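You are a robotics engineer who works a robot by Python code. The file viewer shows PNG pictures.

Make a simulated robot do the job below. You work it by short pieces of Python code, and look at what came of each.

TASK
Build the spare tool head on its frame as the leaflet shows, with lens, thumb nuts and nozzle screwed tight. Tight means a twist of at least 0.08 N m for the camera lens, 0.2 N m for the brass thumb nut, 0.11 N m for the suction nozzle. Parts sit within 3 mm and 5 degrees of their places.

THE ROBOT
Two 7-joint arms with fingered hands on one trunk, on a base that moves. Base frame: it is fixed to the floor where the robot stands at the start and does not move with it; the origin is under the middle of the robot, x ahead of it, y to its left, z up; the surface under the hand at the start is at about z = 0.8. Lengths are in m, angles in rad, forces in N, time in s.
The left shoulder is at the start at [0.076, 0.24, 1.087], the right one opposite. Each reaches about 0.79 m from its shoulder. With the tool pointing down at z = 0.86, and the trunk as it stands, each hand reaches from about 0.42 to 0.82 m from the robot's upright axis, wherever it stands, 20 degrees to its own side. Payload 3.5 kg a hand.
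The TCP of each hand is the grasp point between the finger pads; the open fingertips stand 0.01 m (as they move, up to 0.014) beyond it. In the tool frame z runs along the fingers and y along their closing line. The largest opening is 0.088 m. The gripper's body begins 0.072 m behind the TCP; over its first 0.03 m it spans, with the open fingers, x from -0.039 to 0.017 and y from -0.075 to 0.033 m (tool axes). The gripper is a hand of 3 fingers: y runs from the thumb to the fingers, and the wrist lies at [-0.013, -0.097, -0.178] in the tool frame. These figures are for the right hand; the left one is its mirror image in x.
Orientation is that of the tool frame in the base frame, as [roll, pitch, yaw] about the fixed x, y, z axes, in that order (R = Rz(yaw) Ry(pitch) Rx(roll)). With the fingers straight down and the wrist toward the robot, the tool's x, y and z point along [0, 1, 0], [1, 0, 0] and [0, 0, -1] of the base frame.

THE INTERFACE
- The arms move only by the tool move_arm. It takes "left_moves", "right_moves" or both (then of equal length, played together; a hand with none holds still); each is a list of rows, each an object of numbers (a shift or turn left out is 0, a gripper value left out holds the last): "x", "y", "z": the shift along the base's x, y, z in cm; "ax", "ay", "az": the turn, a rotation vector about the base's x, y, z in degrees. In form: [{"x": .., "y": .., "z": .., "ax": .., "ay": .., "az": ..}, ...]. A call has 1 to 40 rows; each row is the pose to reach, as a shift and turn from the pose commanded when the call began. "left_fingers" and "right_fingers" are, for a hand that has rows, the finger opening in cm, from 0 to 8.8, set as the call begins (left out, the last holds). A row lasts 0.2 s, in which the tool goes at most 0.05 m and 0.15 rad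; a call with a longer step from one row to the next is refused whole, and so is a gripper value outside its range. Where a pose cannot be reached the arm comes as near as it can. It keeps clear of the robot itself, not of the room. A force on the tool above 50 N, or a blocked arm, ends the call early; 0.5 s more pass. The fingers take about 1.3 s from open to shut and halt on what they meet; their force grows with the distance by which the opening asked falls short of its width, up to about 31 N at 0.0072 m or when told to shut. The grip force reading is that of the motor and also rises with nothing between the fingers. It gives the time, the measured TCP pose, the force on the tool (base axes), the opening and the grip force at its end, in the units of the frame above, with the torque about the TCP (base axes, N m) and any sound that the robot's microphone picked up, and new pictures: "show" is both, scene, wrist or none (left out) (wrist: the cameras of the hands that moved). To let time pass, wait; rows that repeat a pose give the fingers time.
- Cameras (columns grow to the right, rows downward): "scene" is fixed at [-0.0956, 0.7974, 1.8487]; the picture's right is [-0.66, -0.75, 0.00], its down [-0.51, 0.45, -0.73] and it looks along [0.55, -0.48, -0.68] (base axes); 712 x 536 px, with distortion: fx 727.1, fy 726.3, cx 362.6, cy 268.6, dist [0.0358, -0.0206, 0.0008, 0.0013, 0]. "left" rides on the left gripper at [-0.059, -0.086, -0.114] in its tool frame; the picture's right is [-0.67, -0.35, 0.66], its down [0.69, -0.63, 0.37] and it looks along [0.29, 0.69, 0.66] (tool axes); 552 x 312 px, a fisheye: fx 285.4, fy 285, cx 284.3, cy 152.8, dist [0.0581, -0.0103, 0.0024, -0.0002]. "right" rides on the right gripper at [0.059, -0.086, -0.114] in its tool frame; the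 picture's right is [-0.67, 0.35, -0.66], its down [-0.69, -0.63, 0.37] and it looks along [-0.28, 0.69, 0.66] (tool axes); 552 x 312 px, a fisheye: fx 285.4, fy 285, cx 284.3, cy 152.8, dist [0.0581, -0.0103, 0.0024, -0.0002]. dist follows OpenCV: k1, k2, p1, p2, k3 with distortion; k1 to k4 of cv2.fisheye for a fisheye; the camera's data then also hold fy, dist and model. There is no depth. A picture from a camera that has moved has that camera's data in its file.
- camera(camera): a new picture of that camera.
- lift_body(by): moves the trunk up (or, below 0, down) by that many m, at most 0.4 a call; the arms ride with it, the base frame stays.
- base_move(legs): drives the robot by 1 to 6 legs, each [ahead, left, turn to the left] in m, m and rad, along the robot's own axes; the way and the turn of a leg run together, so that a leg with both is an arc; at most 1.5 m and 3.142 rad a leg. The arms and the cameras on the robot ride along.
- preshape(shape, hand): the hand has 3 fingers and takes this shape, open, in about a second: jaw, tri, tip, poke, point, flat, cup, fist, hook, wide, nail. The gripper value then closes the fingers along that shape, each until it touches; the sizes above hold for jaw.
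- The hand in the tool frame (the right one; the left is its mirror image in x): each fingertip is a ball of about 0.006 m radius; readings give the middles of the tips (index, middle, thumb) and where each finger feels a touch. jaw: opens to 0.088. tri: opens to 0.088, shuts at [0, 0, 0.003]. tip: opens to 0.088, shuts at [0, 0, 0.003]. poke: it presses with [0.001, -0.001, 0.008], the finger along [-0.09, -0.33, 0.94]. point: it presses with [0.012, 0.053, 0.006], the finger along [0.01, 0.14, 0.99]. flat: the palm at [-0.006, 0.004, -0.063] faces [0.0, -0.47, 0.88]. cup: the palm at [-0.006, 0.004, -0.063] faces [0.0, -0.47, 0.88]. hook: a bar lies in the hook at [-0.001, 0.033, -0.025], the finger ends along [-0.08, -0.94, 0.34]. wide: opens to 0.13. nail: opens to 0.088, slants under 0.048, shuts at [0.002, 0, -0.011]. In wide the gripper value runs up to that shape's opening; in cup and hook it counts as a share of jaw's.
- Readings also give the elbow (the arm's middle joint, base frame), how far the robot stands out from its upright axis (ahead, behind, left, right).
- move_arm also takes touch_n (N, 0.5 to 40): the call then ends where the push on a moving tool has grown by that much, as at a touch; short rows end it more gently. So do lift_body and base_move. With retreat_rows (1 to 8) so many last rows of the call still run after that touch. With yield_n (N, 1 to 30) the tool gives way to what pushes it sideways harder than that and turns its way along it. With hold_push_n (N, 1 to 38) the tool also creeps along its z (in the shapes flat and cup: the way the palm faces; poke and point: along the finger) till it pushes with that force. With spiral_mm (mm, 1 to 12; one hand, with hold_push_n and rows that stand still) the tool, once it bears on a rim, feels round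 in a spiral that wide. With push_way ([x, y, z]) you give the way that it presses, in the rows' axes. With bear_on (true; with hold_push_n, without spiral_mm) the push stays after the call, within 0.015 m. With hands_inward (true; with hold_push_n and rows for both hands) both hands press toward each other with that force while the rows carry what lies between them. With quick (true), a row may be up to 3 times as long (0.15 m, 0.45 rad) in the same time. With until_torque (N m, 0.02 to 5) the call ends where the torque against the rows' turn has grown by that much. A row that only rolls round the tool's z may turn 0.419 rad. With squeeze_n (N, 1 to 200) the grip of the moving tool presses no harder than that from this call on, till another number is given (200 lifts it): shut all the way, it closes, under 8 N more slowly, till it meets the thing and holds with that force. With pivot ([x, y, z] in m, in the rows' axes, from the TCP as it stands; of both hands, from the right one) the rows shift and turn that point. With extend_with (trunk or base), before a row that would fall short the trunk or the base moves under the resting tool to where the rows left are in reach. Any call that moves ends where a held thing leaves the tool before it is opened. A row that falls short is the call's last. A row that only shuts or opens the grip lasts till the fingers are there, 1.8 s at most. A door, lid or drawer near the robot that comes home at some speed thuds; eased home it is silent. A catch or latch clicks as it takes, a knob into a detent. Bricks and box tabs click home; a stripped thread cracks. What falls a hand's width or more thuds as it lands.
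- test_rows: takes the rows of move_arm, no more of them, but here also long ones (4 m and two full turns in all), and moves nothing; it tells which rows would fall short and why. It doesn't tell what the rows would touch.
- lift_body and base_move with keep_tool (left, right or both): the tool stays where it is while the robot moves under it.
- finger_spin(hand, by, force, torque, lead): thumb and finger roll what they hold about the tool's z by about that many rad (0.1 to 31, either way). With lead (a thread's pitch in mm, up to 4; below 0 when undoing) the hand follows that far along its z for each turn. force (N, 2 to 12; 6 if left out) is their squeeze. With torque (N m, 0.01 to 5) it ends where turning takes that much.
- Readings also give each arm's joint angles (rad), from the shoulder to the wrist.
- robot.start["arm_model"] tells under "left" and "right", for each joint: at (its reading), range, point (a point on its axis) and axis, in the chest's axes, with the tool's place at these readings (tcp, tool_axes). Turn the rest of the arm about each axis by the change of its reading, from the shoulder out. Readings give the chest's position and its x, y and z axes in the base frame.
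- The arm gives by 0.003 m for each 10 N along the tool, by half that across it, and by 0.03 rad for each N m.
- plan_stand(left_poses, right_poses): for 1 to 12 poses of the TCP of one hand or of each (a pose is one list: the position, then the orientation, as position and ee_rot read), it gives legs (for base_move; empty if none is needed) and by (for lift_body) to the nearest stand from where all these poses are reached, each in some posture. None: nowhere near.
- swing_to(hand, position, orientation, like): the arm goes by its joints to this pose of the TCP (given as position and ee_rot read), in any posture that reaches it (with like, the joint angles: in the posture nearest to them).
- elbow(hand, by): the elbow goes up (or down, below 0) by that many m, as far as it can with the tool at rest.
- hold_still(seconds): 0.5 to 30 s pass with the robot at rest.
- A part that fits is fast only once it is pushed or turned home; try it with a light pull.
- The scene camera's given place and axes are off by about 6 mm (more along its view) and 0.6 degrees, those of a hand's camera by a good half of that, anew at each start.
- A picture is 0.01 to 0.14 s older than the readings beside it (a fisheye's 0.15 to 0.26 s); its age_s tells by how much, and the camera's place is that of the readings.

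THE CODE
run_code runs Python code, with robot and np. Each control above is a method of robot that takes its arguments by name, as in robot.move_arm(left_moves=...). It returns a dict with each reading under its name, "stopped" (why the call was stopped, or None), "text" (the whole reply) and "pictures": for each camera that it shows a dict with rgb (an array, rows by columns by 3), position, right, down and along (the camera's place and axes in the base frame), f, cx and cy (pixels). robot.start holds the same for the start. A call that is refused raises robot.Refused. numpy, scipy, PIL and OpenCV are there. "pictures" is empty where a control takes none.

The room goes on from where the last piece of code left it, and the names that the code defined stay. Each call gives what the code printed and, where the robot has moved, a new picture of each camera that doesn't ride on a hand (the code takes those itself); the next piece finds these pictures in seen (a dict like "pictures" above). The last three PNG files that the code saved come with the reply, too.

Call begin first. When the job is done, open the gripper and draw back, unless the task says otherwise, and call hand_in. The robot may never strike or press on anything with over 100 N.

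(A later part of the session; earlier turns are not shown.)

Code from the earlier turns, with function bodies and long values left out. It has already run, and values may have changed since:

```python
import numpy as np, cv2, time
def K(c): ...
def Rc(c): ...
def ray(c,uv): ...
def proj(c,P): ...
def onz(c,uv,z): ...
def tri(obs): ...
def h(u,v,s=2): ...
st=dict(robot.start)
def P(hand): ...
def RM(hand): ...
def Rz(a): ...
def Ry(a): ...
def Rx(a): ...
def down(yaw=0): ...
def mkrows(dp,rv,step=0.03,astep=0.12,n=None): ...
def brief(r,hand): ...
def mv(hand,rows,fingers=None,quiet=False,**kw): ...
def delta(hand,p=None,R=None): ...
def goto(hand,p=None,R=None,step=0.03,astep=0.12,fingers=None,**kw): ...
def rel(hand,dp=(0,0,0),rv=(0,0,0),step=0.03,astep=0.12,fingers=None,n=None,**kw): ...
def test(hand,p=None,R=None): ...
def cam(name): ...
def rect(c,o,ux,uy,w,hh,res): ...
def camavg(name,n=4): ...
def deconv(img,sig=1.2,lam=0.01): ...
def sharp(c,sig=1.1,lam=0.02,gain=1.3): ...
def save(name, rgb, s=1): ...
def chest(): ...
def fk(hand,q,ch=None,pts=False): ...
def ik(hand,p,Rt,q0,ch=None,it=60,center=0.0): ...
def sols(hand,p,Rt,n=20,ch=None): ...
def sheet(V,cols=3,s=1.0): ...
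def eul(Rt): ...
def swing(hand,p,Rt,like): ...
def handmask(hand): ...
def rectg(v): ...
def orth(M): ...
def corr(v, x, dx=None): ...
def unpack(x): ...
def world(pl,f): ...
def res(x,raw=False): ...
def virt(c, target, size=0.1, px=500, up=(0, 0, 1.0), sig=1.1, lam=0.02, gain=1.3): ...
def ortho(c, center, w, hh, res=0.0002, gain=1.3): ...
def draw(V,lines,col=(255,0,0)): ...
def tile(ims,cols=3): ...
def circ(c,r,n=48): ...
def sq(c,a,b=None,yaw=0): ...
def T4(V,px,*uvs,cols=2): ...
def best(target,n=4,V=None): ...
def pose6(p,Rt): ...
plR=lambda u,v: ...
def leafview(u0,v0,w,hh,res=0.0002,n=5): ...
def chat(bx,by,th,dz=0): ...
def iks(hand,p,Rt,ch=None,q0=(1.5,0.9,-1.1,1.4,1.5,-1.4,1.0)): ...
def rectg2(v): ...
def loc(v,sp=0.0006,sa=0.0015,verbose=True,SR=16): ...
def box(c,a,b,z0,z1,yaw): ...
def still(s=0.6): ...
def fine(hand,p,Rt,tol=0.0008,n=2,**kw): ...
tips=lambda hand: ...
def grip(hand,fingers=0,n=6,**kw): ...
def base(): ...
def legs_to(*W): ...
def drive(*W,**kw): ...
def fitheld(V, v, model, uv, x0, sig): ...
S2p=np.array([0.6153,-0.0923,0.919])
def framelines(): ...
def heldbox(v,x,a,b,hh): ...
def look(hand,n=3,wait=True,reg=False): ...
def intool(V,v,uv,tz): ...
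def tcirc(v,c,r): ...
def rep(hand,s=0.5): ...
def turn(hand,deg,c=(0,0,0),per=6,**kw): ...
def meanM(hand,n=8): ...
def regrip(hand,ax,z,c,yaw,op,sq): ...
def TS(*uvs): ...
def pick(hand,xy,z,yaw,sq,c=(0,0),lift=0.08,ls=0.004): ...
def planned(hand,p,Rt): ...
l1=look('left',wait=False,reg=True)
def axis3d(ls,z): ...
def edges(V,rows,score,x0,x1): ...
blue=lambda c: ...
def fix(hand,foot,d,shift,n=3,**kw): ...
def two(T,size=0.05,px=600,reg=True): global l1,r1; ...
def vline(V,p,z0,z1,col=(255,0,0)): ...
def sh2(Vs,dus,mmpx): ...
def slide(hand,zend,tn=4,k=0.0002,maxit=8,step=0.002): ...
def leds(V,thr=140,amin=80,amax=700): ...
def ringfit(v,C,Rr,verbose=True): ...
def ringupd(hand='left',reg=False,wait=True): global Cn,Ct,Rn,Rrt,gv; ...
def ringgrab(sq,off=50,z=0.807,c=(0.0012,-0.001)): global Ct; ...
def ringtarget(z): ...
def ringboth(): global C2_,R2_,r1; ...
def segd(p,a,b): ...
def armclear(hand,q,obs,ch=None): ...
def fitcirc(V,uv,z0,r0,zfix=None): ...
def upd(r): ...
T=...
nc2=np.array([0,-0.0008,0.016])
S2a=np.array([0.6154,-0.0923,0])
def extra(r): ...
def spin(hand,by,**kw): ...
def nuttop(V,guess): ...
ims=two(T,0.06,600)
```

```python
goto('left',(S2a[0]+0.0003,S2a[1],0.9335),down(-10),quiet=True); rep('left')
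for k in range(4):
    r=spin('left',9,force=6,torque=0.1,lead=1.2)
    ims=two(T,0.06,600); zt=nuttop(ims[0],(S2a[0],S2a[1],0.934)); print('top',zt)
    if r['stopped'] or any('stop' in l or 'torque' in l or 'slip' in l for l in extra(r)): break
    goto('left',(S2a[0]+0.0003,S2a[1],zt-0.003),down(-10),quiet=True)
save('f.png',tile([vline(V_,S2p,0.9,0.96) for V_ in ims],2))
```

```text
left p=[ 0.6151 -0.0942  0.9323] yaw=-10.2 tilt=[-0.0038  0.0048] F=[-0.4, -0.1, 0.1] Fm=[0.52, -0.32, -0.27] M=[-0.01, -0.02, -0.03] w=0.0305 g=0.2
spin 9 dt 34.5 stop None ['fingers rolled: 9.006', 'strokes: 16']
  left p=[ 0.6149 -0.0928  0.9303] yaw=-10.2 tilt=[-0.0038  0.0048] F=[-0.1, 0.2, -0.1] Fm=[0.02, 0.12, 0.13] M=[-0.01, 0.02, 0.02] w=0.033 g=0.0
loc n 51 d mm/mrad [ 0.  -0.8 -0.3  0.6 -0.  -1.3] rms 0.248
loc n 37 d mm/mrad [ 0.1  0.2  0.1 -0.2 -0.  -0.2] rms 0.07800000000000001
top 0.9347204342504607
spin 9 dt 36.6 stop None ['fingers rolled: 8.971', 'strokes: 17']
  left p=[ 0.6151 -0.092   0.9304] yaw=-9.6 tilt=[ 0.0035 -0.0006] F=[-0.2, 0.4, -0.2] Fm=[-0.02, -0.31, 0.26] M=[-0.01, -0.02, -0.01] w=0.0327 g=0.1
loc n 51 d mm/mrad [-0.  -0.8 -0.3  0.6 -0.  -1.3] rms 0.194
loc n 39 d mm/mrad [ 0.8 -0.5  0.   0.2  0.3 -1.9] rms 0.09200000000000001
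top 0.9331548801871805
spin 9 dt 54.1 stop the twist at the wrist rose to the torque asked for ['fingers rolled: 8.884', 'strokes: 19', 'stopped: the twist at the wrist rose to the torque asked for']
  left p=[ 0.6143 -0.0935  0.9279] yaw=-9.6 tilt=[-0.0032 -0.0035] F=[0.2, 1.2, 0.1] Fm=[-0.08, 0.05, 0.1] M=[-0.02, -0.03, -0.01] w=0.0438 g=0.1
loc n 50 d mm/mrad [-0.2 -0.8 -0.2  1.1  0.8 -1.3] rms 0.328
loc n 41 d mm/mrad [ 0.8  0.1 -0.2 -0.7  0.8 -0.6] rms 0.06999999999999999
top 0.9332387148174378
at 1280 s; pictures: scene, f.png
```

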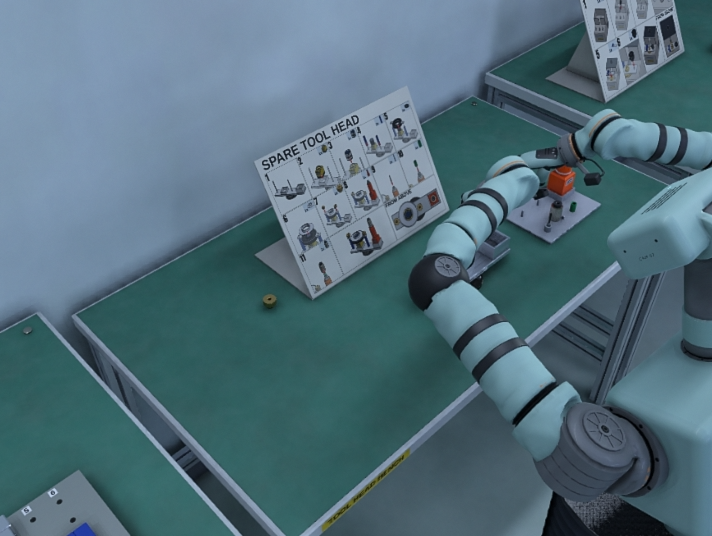

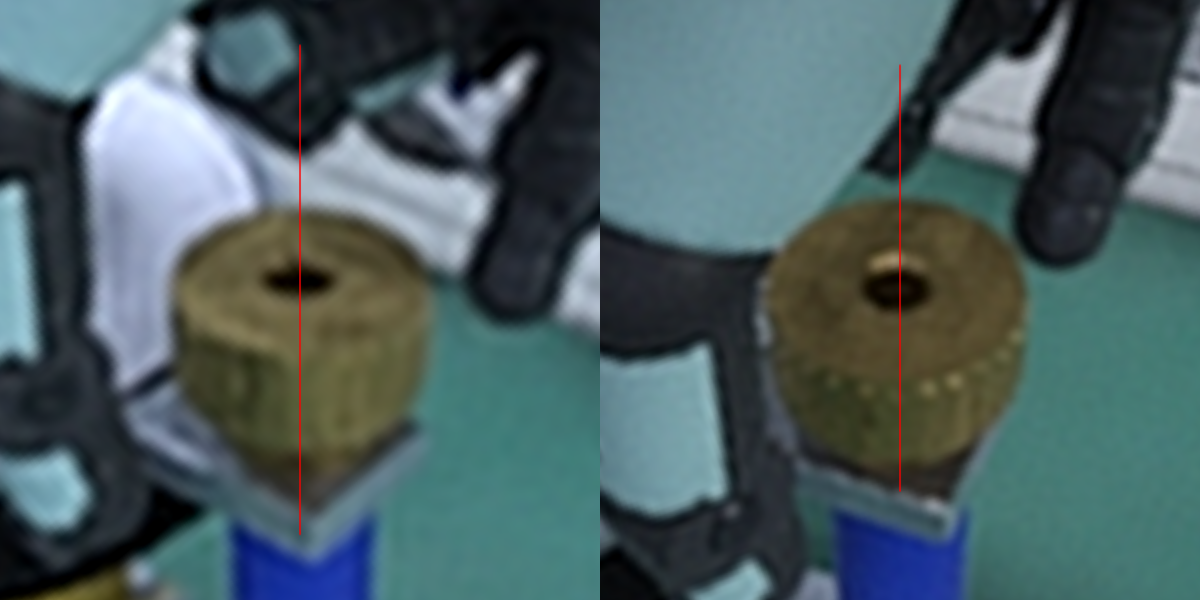

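```python
def tighten(hand,ax,z,goal,yaw=0,sq=24,op=3.8,c=(0,-0.0012,0),maxit=30):
    Rt=down(yaw); p=np.array([ax[0],ax[1],z])-Rt@np.array(c)
    fine(hand,p,Rt,step=0.006,touch_n=3)
    grip(hand,0,n=8,squeeze_n=sq,quiet=True); r=rep(hand,0.8); print(r.get(hand+'_touch'))
    Fm=np.array(r[hand+'_mean force'])
    if np.hypot(*Fm[:2])>2: rel(hand,(Fm[0]*0.00018,Fm[1]*0.00018,0),quiet=True); rep(hand)
    return tsteps(hand,goal,c,maxit)
def tsteps(hand,goal,c=(0,-0.0012,0),maxit=30):
    m=meanM(hand,6); tot=0
    for i in range(maxit):
        if m[2]>goal: break
        dd=4 if m[2]<goal-0.12 else 2
        r=mv(hand,[dict(az=-dd/2),dict(az=-dd)],quiet=True,pivot=[float(x) for x in RM(hand)@np.array(c,float)]); tot+=dd
        print(tot,end=''); m=meanM(hand,6 if m[2]<goal-0.08 else 12)
    return m
rel('left',(0,0,0.035),step=0.008,quiet=True)
upd(robot.preshape(shape='tri',hand='left')); grip('left',3.8,n=6,quiet=True)
m=tighten('left',S2a,0.930,0.27,maxit=14)
```

```text
[1288.9] left p=[ 0.6191 -0.0917  0.9295] yaw=-0.3 zax=[-0.0036  0.     -1.    ] F=[-0.1, -0.6, -0.2] M=[0.01, 0.0, -0.01] w=0.0376 g=0.1 stop=None
  left p=[ 0.6188 -0.092   0.9304] yaw=-0.3 tilt=[-0.0056  0.    ] F=[-1.4, -1.6, -0.6] Fm=[-1.56, -1.85, 0.1] M=[0.0, 0.07, 0.0] w=0.0166 g=24.1
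[[-0.0048, 0.0087, 0.0033], [0.0061, 0.0088, 0.003], [0.0007, -0.0146, 0.0022]]
  left p=[ 0.6189 -0.092   0.9304] yaw=0.0 tilt=[-0.0056  0.002 ] F=[-2.4, -0.5, 0.6] Fm=[-1.95, 0.88, -0.5] M=[0.01, 0.01, 0.0] w=0.0157 g=24.0
  mean M [ 0.0067 -0.0183  0.0117] F [ 0.0333  0.4167 -0.1333]
4  mean M [ 0.015  -0.0083  0.09  ] F [-0.6667  2.35   -0.05  ]
8  mean M [ 0.0117 -0.0033  0.11  ] F [-1.7667  0.85    0.2167]
12  mean M [ 0.     -0.0183  0.125 ] F [-0.5833 -0.5167 -0.3167]
16  mean M [ 0.005  -0.0317  0.1233] F [-3.4667  1.0833  0.1833]
20  mean M [-0.0133 -0.0233  0.115 ] F [-3.4833 -1.95    0.3167]
24  mean M [-0.0317 -0.0233  0.0883] F [-1.75   -2.4333  0.3667]
28  mean M [-0.0117 -0.0183  0.0617] F [-3.3333 -2.1667 -0.15  ]
32  mean M [-0.01    0.0233  0.165 ] F [-6.1667 -2.9     0.4833]
34  mean M [-0.0433 -0.0267  0.005 ] F [-4.1333 -2.0333 -0.1667]
38  mean M [-0.0417  0.005  -0.05  ] F [-2.45  0.95 -0.  ]
42  mean M [-0.025  -0.0533  0.0367] F [ 0.9    -0.3833 -0.1   ]
46  mean M [-0.0067 -0.0467  0.1367] F [0.9833 2.6833 1.9   ]
50  mean M [-0.01  -0.02   0.155] F [-0.4   2.45 -0.25]
52  mean M [-0.035  -0.0333  0.1817] F [ 0.8333  1.0167 -0.0667]
at 1349 s; pictures: scene
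```

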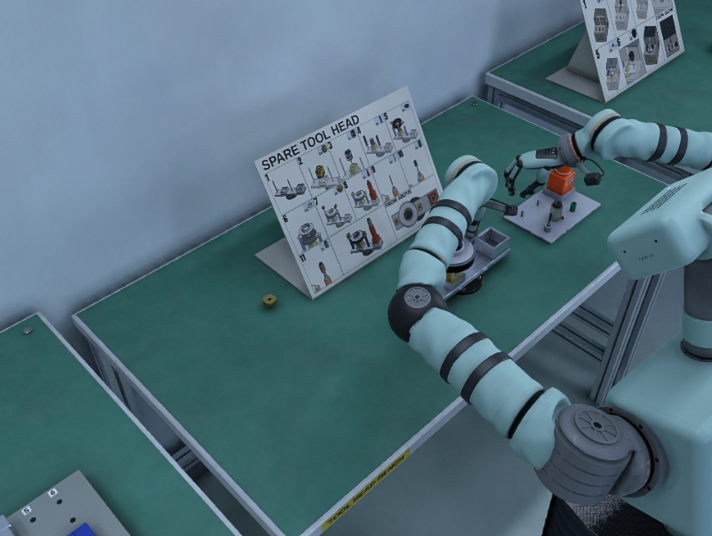

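```python
r=rep('left',1); print(r.get('left_touch'),st['left_fingertips'])
for i in range(8):
    r=still(0.5); print(r['left_moment'][2],r['left_gripper_width'],r['left_grasp_force'],r['left_fingertips'])
ims=two(T,0.07,600)
save('f.png',tile([vline(V_,S2p,0.9,0.96) for V_ in ims],2))
```

```text
left p=[ 0.6167 -0.094   0.9309] yaw=-51.7 tilt=[-0.0035  0.0044] F=[-1.5, 1.3, -0.2] Fm=[-1.66, 1.98, 0.24] M=[-0.03, -0.01, 0.19] w=0.0149 g=24.0
[[-0.0052, 0.0088, 0.003], [0.0079, 0.0092, 0.0024], [0.0018, -0.015, 0.0017]] [[-0.0063, 0.0126, 0.0026], [0.0098, 0.0114, 0.0023], [0.0012, -0.0188, 0.001]]
0.16 0.0148 24.4 [[-0.0086, 0.0095, 0.0025], [0.0098, 0.0114, 0.0023], [0.0012, -0.0188, 0.001]]
0.09 0.0152 24.4 [[-0.0071, 0.0113, 0.0029], [0.0098, 0.0114, 0.0023], [0.0012, -0.0188, 0.001]]
0.09 0.0149 23.6 [[-0.0085, 0.0114, 0.0024], [0.0098, 0.0114, 0.0023], [0.0008, -0.0193, 0.0019]]
0.12 0.0149 24.0 [[-0.0085, 0.0114, 0.0024], [0.0098, 0.0114, 0.0023], [0.0008, -0.0193, 0.0019]]
0.09 0.0149 24.0 [[-0.0085, 0.0114, 0.0024], [0.0098, 0.0114, 0.0023], [0.0008, -0.0193, 0.0019]]
0.03 0.015 23.5 [[-0.0072, 0.011, 0.0032], [0.0098, 0.0114, 0.0023], [0.0008, -0.0193, 0.0019]]
0.04 0.015 24.0 [[-0.0072, 0.011, 0.0032], [0.0098, 0.0114, 0.0023], [0.0008, -0.0193, 0.0019]]
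0.01 0.015 24.0 [[-0.0072, 0.011, 0.0032], [0.0098, 0.0114, 0.0023], [0.0008, -0.0193, 0.0019]]
loc n 53 d mm/mrad [-0.6 -0.5 -0.6  0.7  0.7 -0.6] rms 0.45599999999999996
loc: too few 1
at 1354 s; pictures: scene, f.png
```

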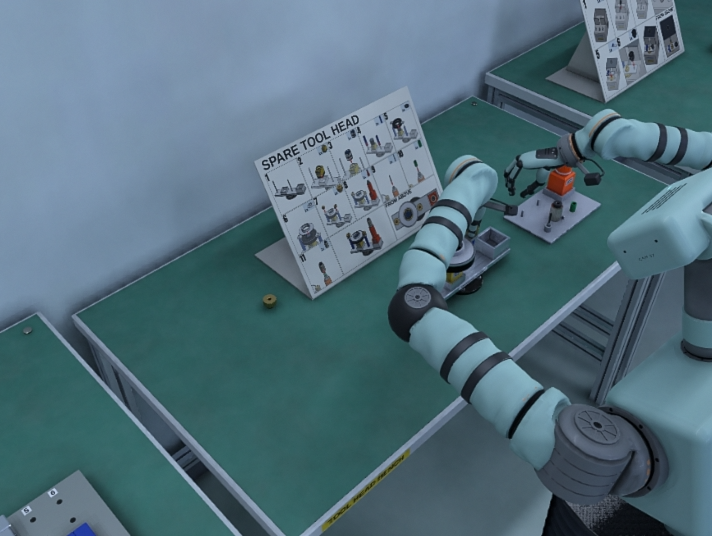

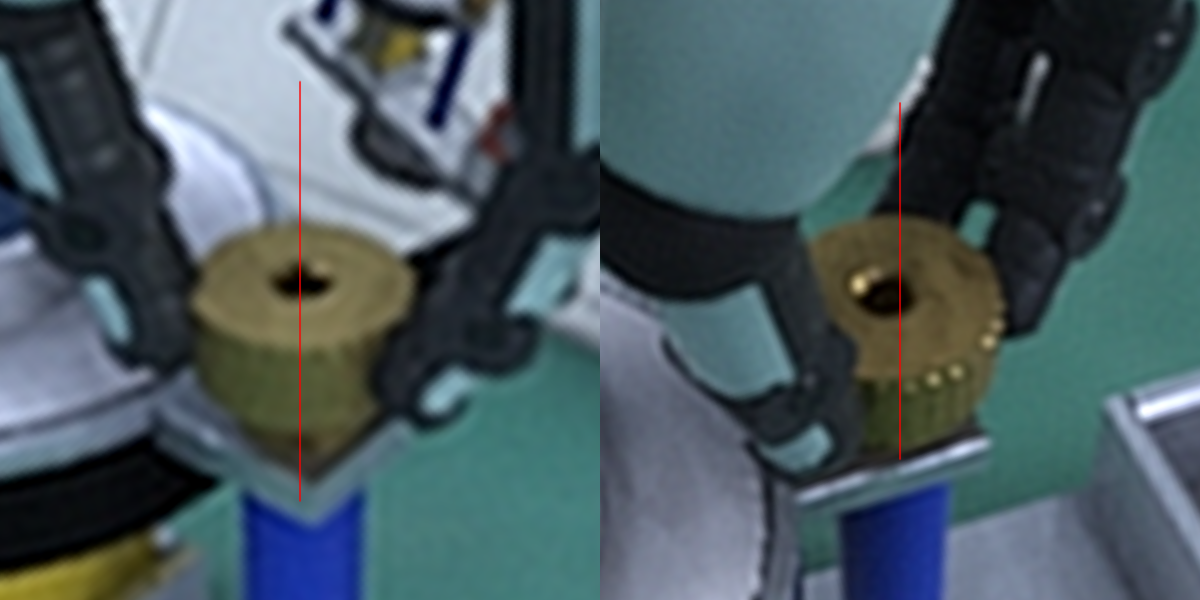

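```python
def torque_turn(hand,ax,z,tq,yaw=5,sq=24,op=3.8,c=(0,-0.0015,0),deg=58,per=1.5):
    grip(hand,op,n=5,quiet=True)
    Rt=down(yaw); p=np.array([ax[0],ax[1],z])-Rt@np.array(c)
    goto(hand,p,Rt,quiet=True); still()
    if np.linalg.norm(delta(hand,p,Rt)[0])>0.0012: goto(hand,p,Rt,quiet=True); still()
    r=grip(hand,0,n=6,squeeze_n=sq,quiet=True); print('start',P(hand),r[hand+'_moment'],r[hand+'_ft_force'],r[hand+'_grasp_force'])
    r=turn(hand,-deg,c,per=per,until_torque=tq)
    ms=[still(0.5)[hand+'_moment'][2] for i in range(4)]; Rr=RM(hand)
    print('  turned',round(yaw-np.degrees(np.arctan2(Rr[1,1],Rr[0,1])),1),'Mz after',ms,st[hand+'_grasp_force'],st[hand+'_fingertips']); return r
r=torque_turn('left',S2a,0.930,0.25)
```

```text
start [ 0.6186 -0.0899  0.931 ] [-0.01, 0.03, 0.02] [-0.5, 2.9, -0.6] 23.7
turn -58 M [0.01, 0.01, 0.21] F [1.4, 6.2, 1.0] stop None []
  turned 57.8 Mz after [0.16, 0.14, 0.15, 0.03] 24.3 [[-0.0067, 0.0142, 0.0027], [0.0079, 0.01, 0.0032], [0.0078, -0.0129, 0.0009]]
at 1376 s; pictures: scene
```

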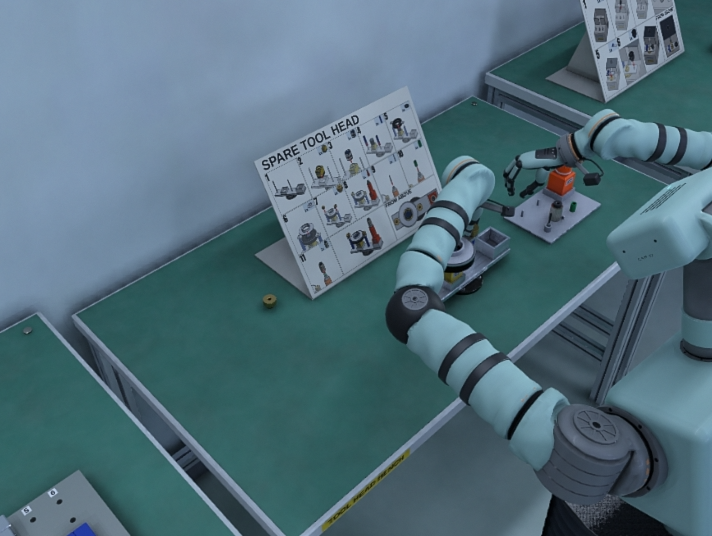

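```python
r=torque_turn('left',S2a,0.9295,0.26,sq=200,per=3,deg=75,c=(0,-0.002,0))
```

```text
start [ 0.6162 -0.0916  0.928 ] [0.02, 0.04, 0.11] [1.3, 0.0, -0.5] 31.0
turn -75 M [-0.03, -0.05, 0.01] F [20.0, -14.2, 0.1] stop None []
  turned 74.9 Mz after [0.03, 0.0, -0.04, -0.03] 31.3 [[-0.0079, 0.0087, 0.0048], [0.0085, 0.0034, 0.0034], [-0.0135, 0.007, -0.0041]]
at 1392 s; pictures: scene
```

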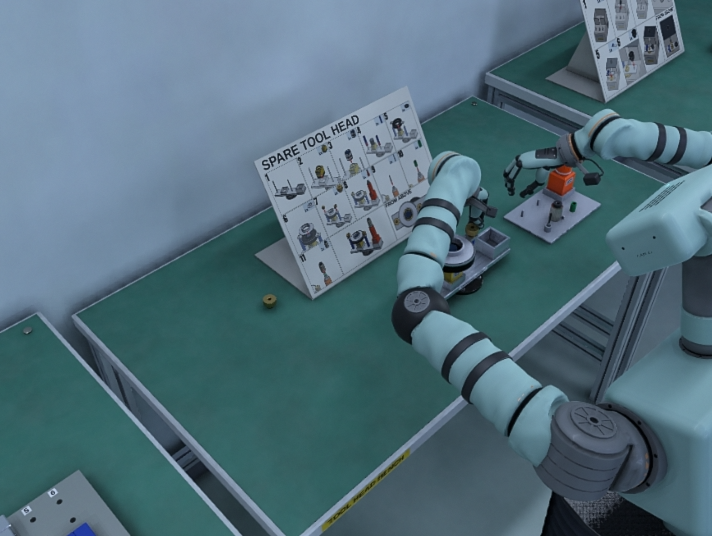

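```python
print(st.get('left_touch'),P('left'))
r1=look('right',2,wait=False,reg=True); l1=look('left',2,wait=False)
ims=[virt(v,T,0.1,700) for v in (r1,l1)]
save('f.png',tile([vline(V_,S2p,0.9,0.96) for V_ in ims],2))
```

```text
[None, [0.0064, 0.0021, 0.0029], None] [ 0.6199 -0.0986  0.9278]
loc n 44 d mm/mrad [-0.2 -0.9 -0.1  0.6 -0.  -1.3] rms 0.074
at 1392 s; pictures: f.png
```

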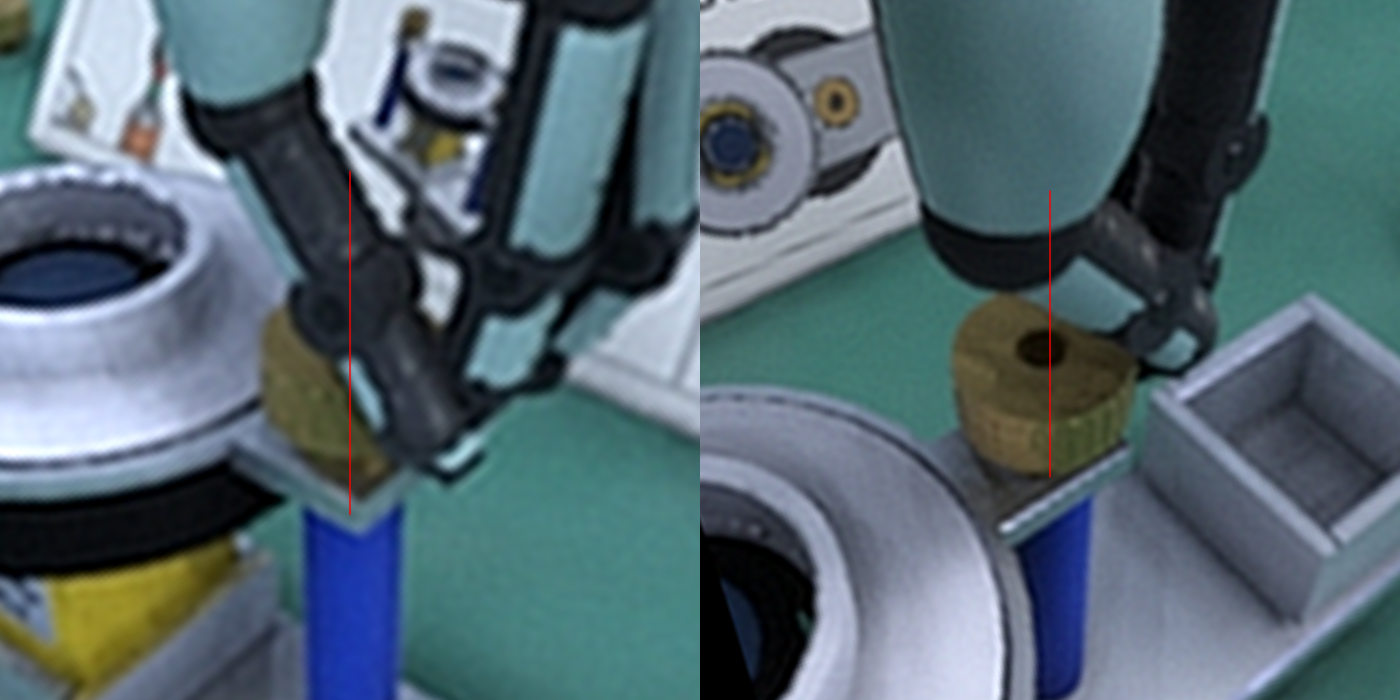

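```python
r=robot.hold_still(seconds=0.5)
print(r['text'])
print([k for k in r.keys()])
```

```text
t: 1392.2
left_position: [0.6199, -0.0986, 0.9278]
left_ee_rot: [3.141, 0.003, 0.35]
left_ft_force: [20.5, -13.2, -0.5]
left_mean force: [20.25, -13.55, 0.21]
left_moment: [-0.04, -0.06, -0.02]
left_gripper_width: 0.0
left_grasp_force: 31.0
left_shape: tri
left_fingertips: [[-0.0079, 0.0087, 0.0048], [0.0085, 0.0034, 0.0034], [-0.0135, 0.007, -0.0041]]
left_touch: [-, [0.0064, 0.0019, 0.0031], -]
left_joint angles: [1.857, 0.475, -0.983, 1.157, 1.963, -1.424, 0.244]
left_elbow: [0.4304, 0.2277, 1.0374]
right_position: [0.6029, -0.2023, 0.9738]
right_ee_rot: [2.874, -0.003, 2.181]
right_ft_force: [0.2, 0.5, -0.3]
right_mean force: [0.0, -0.08, 0.14]
right_moment: [-0.01, 0.01, 0.0]
right_gripper_width: 0.0117
right_grasp_force: 0.1
right_shape: tri
right_fingertips: [[0.0069, 0.0111, 0.003], [-0.008, 0.0109, 0.0032], [0.0009, -0.0118, 0.0018]]
right_joint angles: [1.529, 1.456, -0.855, 1.937, 1.778, -1.047, 0.625]
right_elbow: [0.2834, -0.4879, 1.0607]
trunk travel left (down, up): [-0.109, 0.346]
robot x, y, heading: [-0.0012, 0.0006, -0.005]
stands out: [0.654, 0.26, 0.305, 0.556]
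chest position: [0.0728, -0.0038, 1.0195]
chest axes: [[0.9483, -0.004, -0.3174], [0.0056, 1.0, 0.004], [0.3174, -0.0056, 0.9483]]
['stopped', 'text', 't', 'left_position', 'left_ee_rot', 'left_ft_force', 'left_mean force', 'left_moment', 'left_gripper_width', 'left_grasp_force', 'left_shape', 'left_fingertips', 'left_touch', 'left_joint angles', 'left_elbow', 'right_position', 'right_ee_rot', 'right_ft_force', 'right_mean force', 'right_moment', 'right_gripper_width', 'right_grasp_force', 'right_shape', 'right_fingertips', 'right_joint angles', 'right_elbow', 'trunk travel left (down, up)', 'robot x, y, heading', 'stands out', 'chest position', 'chest axes', 'pictures']
at 1392 s; pictures: scene
```

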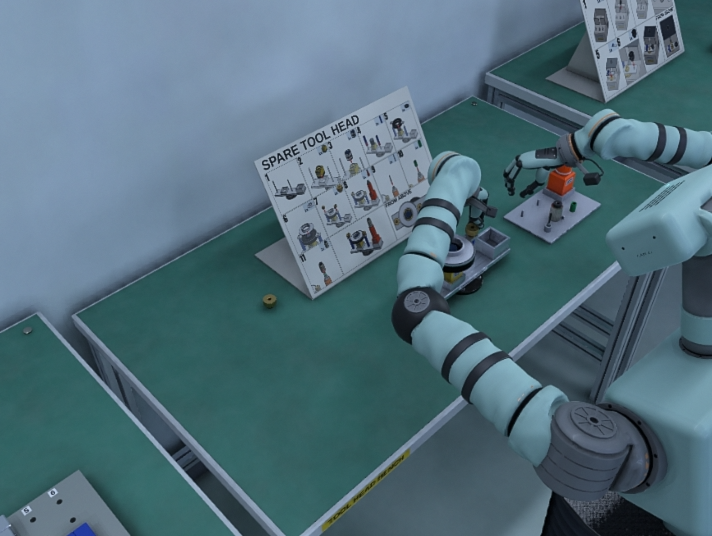

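```python
print(np.round(tips('left'),4)); print(np.round(RM('left'),3))
Tn=np.array([0.6153,-0.0923,0.925])
Vs=two(Tn,0.06,600,reg=False)
ims=[V['rgb'].copy() for V in Vs]
save('a.png',tile(ims,2),1)
```

```text
[[ 0.6154 -0.1095  0.923 ]
 [ 0.629  -0.0989  0.9244]
 [ 0.6096 -0.1098  0.9319]]
[[ 0.939  0.343 -0.003]
 [ 0.343 -0.939 -0.002]
 [-0.003  0.001 -1.   ]]
at 1393 s; pictures: scene, a.png
```

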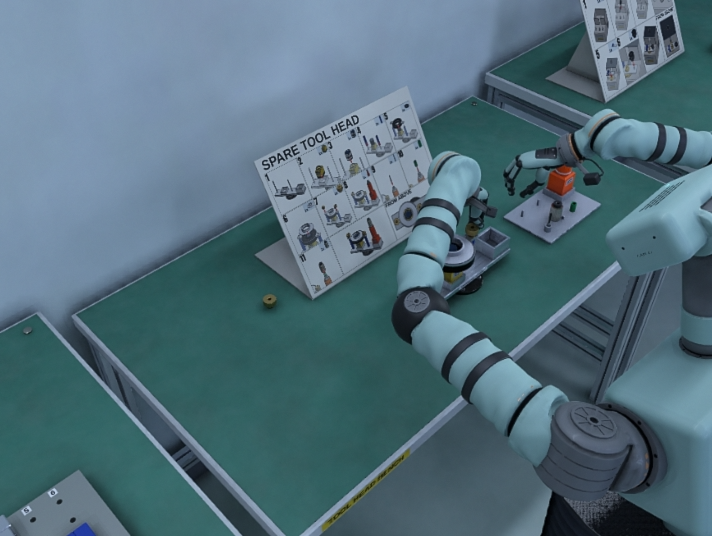

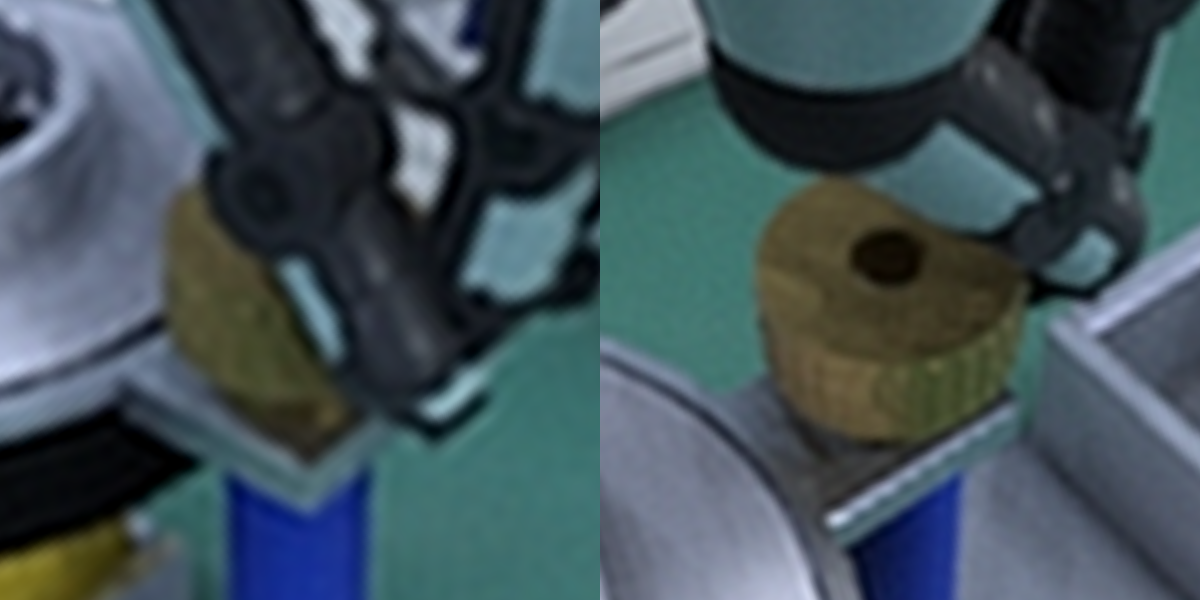

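```python
rel('left',(0.005,-0.0035,0),n=4,quiet=True); r=rep('left'); print(st['left_fingertips'],st['left_touch'])
```

```text
left p=[ 0.6232 -0.1006  0.9271] yaw=-70.1 tilt=[-0.0074 -0.0031] F=[12.1, -10.0, 0.8] Fm=[11.37, -9.28, 0.33] M=[-0.01, 0.0, -0.08] w=0.0 g=31.0
[[-0.0072, 0.0046, 0.0044], [0.0075, 0.0009, 0.0001], [-0.0135, 0.007, -0.0041]] [None, [0.0059, -0.0008, 0.0014], None]
at 1394 s; pictures: scene
```

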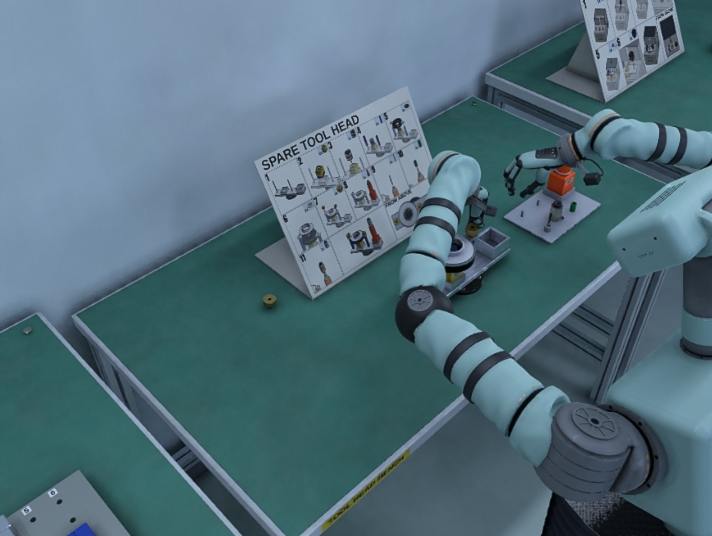

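```python
for i in range(4):
    F=np.array(st['left_mean force']); 
    if np.hypot(*F[:2])<2: break
    d=F[:2]/np.hypot(*F[:2])*0.004
    rel('left',(d[0],d[1],0.001),n=3,quiet=True); r=rep('left'); print(st['left_fingertips'],st['left_touch'])
```

```text
left p=[ 0.6238 -0.1034  0.9278] yaw=-70.2 tilt=[-0.0087  0.0007] F=[4.1, -5.9, -0.1] Fm=[3.94, -6.29, 0.2] M=[-0.06, 0.02, -0.05] w=0.0 g=30.7
[[-0.0071, 0.004, 0.0038], [0.0078, -0.0021, -0.0001], [-0.0135, 0.007, -0.0041]] [None, [0.0049, -0.0032, 0.0024], None]
  left p=[ 0.625  -0.1051  0.9263] yaw=-70.3 tilt=[-0.009  -0.0015] F=[5.4, -5.6, -3.5] Fm=[5.4, -4.76, -3.09] M=[-0.01, 0.02, -0.06] w=0.0 g=30.8
[[-0.0071, 0.004, 0.0038], [0.0079, -0.0037, -0.0009], [-0.0135, 0.007, -0.0041]] [None, [0.0053, -0.0071, 0.0008], None]
  left p=[ 0.6273 -0.1055  0.9298] yaw=-70.3 tilt=[-0.009  -0.0015] F=[4.6, -3.7, -2.9] Fm=[3.79, -3.02, -1.91] M=[-0.06, 0.01, -0.09] w=0.0 g=30.7
[[-0.0071, 0.004, 0.0038], [0.0083, -0.0068, -0.0024], [-0.0135, 0.007, -0.0041]] [None, [0.0049, -0.011, 0.0019], None]
  left p=[ 0.6298 -0.1075  0.929 ] yaw=-70.2 tilt=[-0.0097  0.0003] F=[1.1, -0.3, -0.8] Fm=[0.71, -0.16, 0.26] M=[0.02, -0.01, 0.0] w=0.0 g=30.8
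[[-0.0071, 0.004, 0.0038], [0.0091, -0.0128, -0.0062], [-0.0133, 0.0071, -0.0031]] [None, [0.0039, -0.0153, -0.0038], None]
at 1400 s; pictures: scene
```

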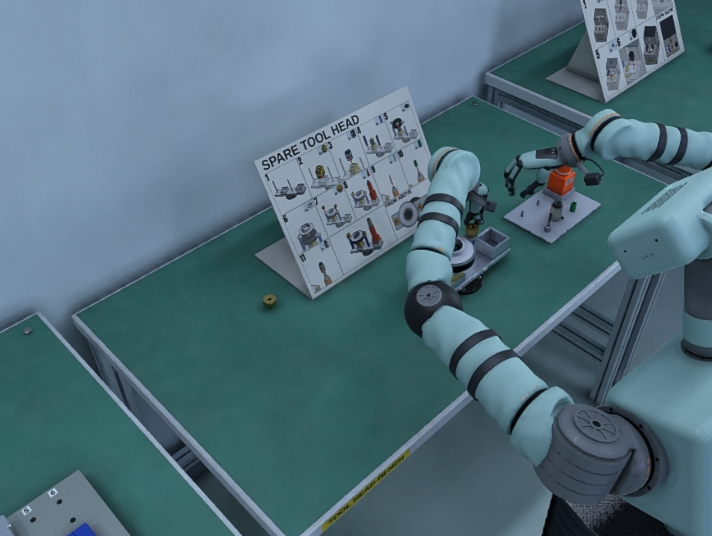

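```python
rel('left',(0.002,-0.001,0.004),n=2,quiet=True)
r=rel('left',(0,0,0.035),step=0.006,touch_n=5); 
grip('left',3.6,n=5,squeeze_n=8,quiet=True)
upd(robot.preshape(shape='tip',hand='left'))
grip('left',3.8,n=5,quiet=True)
goto('left',(0.6155,-0.0923,0.965),down(-10),astep=0.1,quiet=True); rep('left'); print(st['left_fingertips'],st['left_joint angles'])
Vs=two(Tn+[0,0,0.01],0.09,600,reg=False)
save('a.png',tile(Vs,2),1)
```

```text
[1402.7] left p=[ 0.6321 -0.1111  0.9697] yaw=-70.2 zax=[-0.009  -0.0016 -1.    ] F=[-0.1, -0.2, 0.3] M=[0.0, 0.0, 0.0] w=0.0 g=30.9 stop=None
   > left joints allow a turn about the tool's z of: [0.349, -1.571]
  left p=[ 0.6159 -0.0918  0.9641] yaw=-9.9 tilt=[ 0.0016 -0.0003] F=[0.7, -1.0, -0.2] Fm=[0.36, -0.29, 0.02] M=[0.0, -0.01, 0.01] w=0.0389 g=0.1
[[-0.0005, 0.0257, 0.003], [0.0072, -0.0028, -0.039], [0.0001, -0.0263, 0.0033]] [2.164, 0.497, -1.349, 1.325, 1.761, -1.623, 1.669]
at 1411 s; pictures: scene, a.png
```

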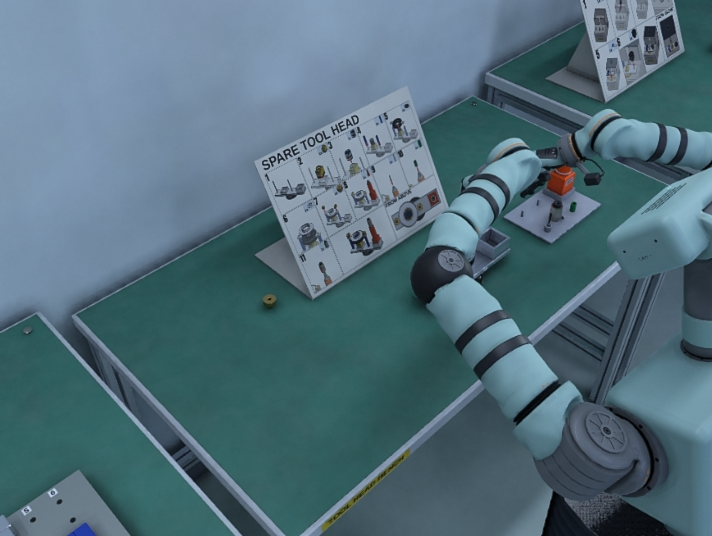

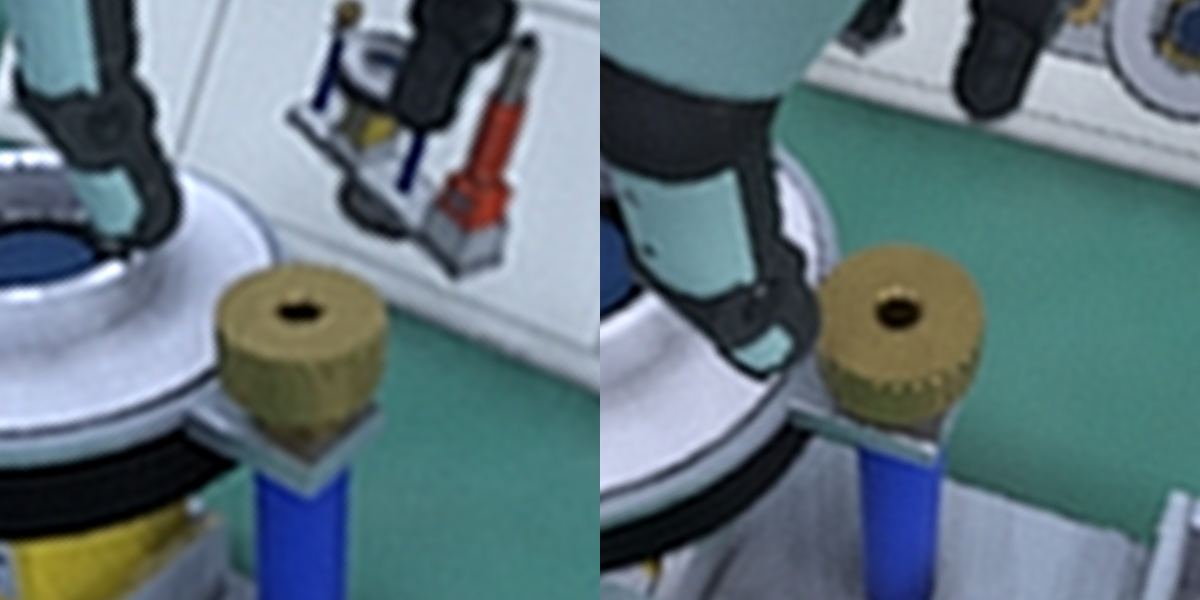

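```python
print(onz(Vs[0],(299,312),0.933),onz(Vs[1],(299,313),0.933))
```

```text
[ 0.6149 -0.0925  0.933 ] [ 0.6143 -0.0927  0.933 ]
at 1411 s; pictures: none, as the robot has not moved
```

```python
NA=np.array([0.6148,-0.0925])
fine('left',(NA[0],NA[1],0.9295),down(-10),step=0.005,touch_n=3)
grip('left',0,n=8,squeeze_n=6,quiet=True); r=rep('left'); print(st['left_fingertips'],st['left_touch'])
```

```text
[1416.0] left p=[ 0.6152 -0.0919  0.9298] yaw=-10.2 zax=[-0.0048  0.0049 -1.    ] F=[-0.2, 0.0, -0.5] M=[0.01, 0.02, 0.02] w=0.0389 g=0.0 stop=None
  left p=[ 0.6154 -0.0921  0.9295] yaw=-10.4 tilt=[-0.0048  0.0049] F=[0.8, -1.6, -0.1] Fm=[1.01, -1.22, 0.06] M=[-0.02, -0.03, -0.02] w=0.0224 g=5.4
[[-0.0006, 0.0168, 0.0031], [0.0071, -0.0022, -0.0492], [-0.0006, -0.0167, 0.0018]] [[0.0012, 0.0139, 0.0025], None, [0.0001, -0.012, 0.0017]]
at 1419 s; pictures: scene
```

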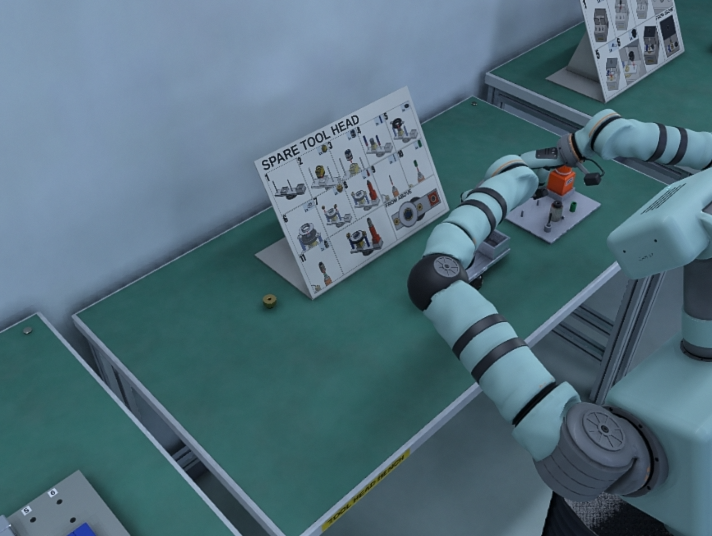

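```python
r=spin('left',3,force=12,torque=0.27,lead=1.2); print(r['text'])
```

```text
spin 3 dt 48.9 stop it turns too hard, or the strokes slip, at about 0.02 N m ['fingers rolled: 2.705', 'strokes: 6', 'stopped: it turns too hard, or the strokes slip, at about 0.02 N m']
  left p=[ 0.6169 -0.1071  0.9343] yaw=8.1 tilt=[ 0.0226 -0.0271] F=[-0.2, 0.5, 0.0] Fm=[-0.01, 0.18, 0.12] M=[0.05, 0.03, 0.0] w=0.0422 g=0.0
t: 1468.4
left_position: [0.6169, -0.1071, 0.9342]
left_ee_rot: [3.123, 0.03, 1.712]
left_ft_force: [0.0, -0.2, -0.4]
left_moment: [-0.01, 0.01, 0.0]
left_gripper_width: 0.0422
left_grasp_force: 0.1
left_shape: tip
left_fingertips: [[0.0002, 0.0268, 0.0026], [0.0068, -0.0034, -0.0394], [0.0005, -0.0292, 0.0024]]
left_joint angles: [2.187, 0.365, -1.44, 1.227, 1.766, -1.744, 2.063]
left_elbow: [0.4104, 0.1694, 1.1143]
right_position: [0.602, -0.2015, 0.9747]
right_ee_rot: [2.875, -0.006, 2.181]
right_ft_force: [0.3, -0.9, 0.2]
right_moment: [0.02, -0.03, 0.03]
right_gripper_width: 0.0117
right_grasp_force: 0.1
right_shape: tri
right_fingertips: [[0.0069, 0.0111, 0.003], [-0.008, 0.0109, 0.0032], [0.0009, -0.0118, 0.0018]]
right_joint angles: [1.527, 1.452, -0.855, 1.925, 1.789, -1.045, 0.611]
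right_elbow: [0.2883, -0.4874, 1.0602]
trunk travel left (down, up): [-0.108, 0.347]
robot x, y, heading: [-0.0012, 0.0006, -0.005]
stands out: [0.663, 0.26, 0.299, 0.554]
chest position: [0.0687, -0.0003, 1.018]
chest axes: [[0.9492, -0.0047, -0.3147], [0.0055, 1.0, 0.0017], [0.3147, -0.0033, 0.9492]]
fingers rolled: 2.705
strokes: 6
stopped: it turns too hard, or the strokes slip, at about 0.02 N m
at 1469 s; pictures: scene
```

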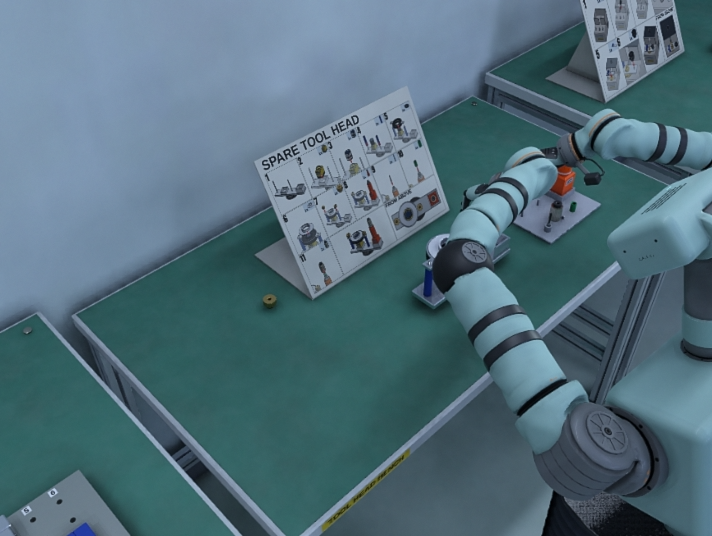

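```python
Vs=two(Tn+[0,0,0.005],0.09,600,reg=False)
save('a.png',tile(Vs,2),1)
print(np.round(tips('left'),4))
```

```text
[[ 0.6435 -0.1031  0.9322]
 [ 0.6117 -0.0997  0.9734]
 [ 0.588  -0.1107  0.9313]]
at 1470 s; pictures: scene, a.png
```

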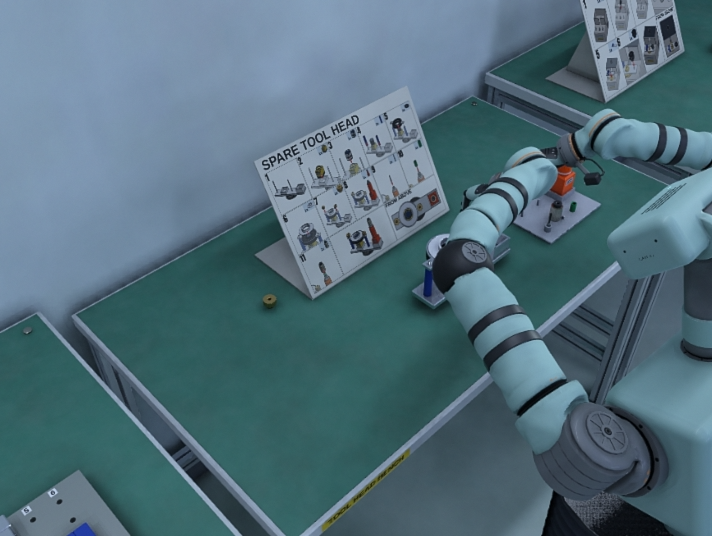

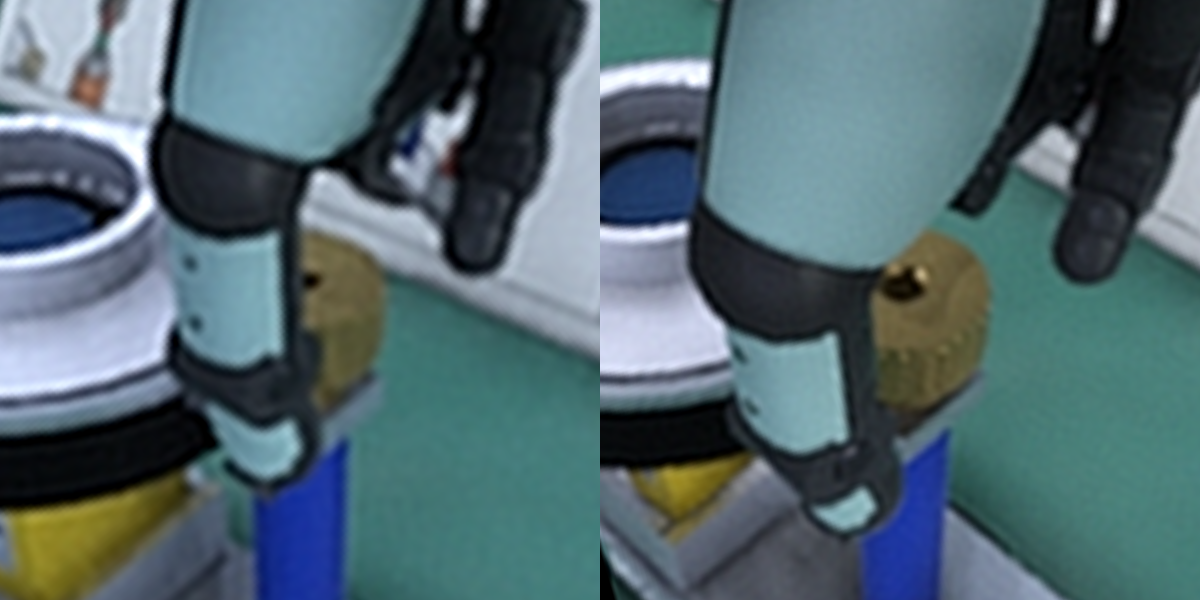

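```python
rel('left',(0,0,0.03),step=0.008,touch_n=5,quiet=True)
upd(robot.preshape(shape='tri',hand='left'))
grip('left',3.8,n=5,squeeze_n=200,quiet=True)
cc=np.array([0,-0.001,0])
Rt=down(10); p=np.array([NA[0],NA[1],0.9285])-Rt@cc
goto('left',p+[0,0,0.025],Rt,quiet=True); still()
fine('left',p,Rt,step=0.005,touch_n=3)
def info(hand):
    r=still(0.5); Rr=RM(hand)
    print(f" yaw={np.degrees(np.arctan2(Rr[1,1],Rr[0,1])):.1f} p={P(hand)} Fm={r[hand+'_mean force']} M={r[hand+'_moment']} w={r[hand+'_gripper_width']} g={r[hand+'_grasp_force']}\n     tips={(np.array(r[hand+'_fingertips'])*1000).round(1).tolist()} touch={[None if t is None else (np.array(t)*1000).round(1).tolist() for t in r[hand+'_touch']] if r.get(hand+'_touch') else None}")
    return r
for w in (2.6,2.2,1.85):
    grip('left',w,n=5,quiet=True); info('left')
```

```text
[1479.6] left p=[ 0.6166 -0.0919  0.929 ] yaw=10.0 zax=[ 0.004   0.0038 -1.    ] F=[-0.1, 0.1, 0.1] M=[0.01, 0.02, 0.01] w=0.0385 g=0.1 stop=None
 yaw=10.0 p=[ 0.6166 -0.0919  0.9289] Fm=[-0.2, -0.17, -0.1] M=[-0.01, -0.02, 0.01] w=0.0243 g=0.0
     tips=[[-7.9, 19.8, 3.4], [7.7, 18.9, 2.7], [-0.4, -19.4, 2.7]] touch=None
 yaw=10.0 p=[ 0.6167 -0.0918  0.9288] Fm=[0.32, -0.03, -0.12] M=[0.02, 0.01, -0.02] w=0.0226 g=0.2
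     tips=[[-7.6, 17.2, 3.6], [6.7, 16.6, 2.9], [0.6, -17.6, 2.3]] touch=[None, [6.3, 12.2, 2.4], [0.9, -12.2, 1.6]]
 yaw=10.0 p=[ 0.6165 -0.0921  0.9288] Fm=[-0.09, -0.74, 0.03] M=[-0.01, 0.0, 0.02] w=0.0206 g=7.5
     tips=[[-7.4, 14.7, 2.6], [6.7, 16.6, 2.9], [0.2, -16.2, 1.7]] touch=[[-5.2, 12.1, 3.4], [5.8, 13.3, 3.5], [0.7, -11.4, 2.3]]
at 1486 s; pictures: scene
```

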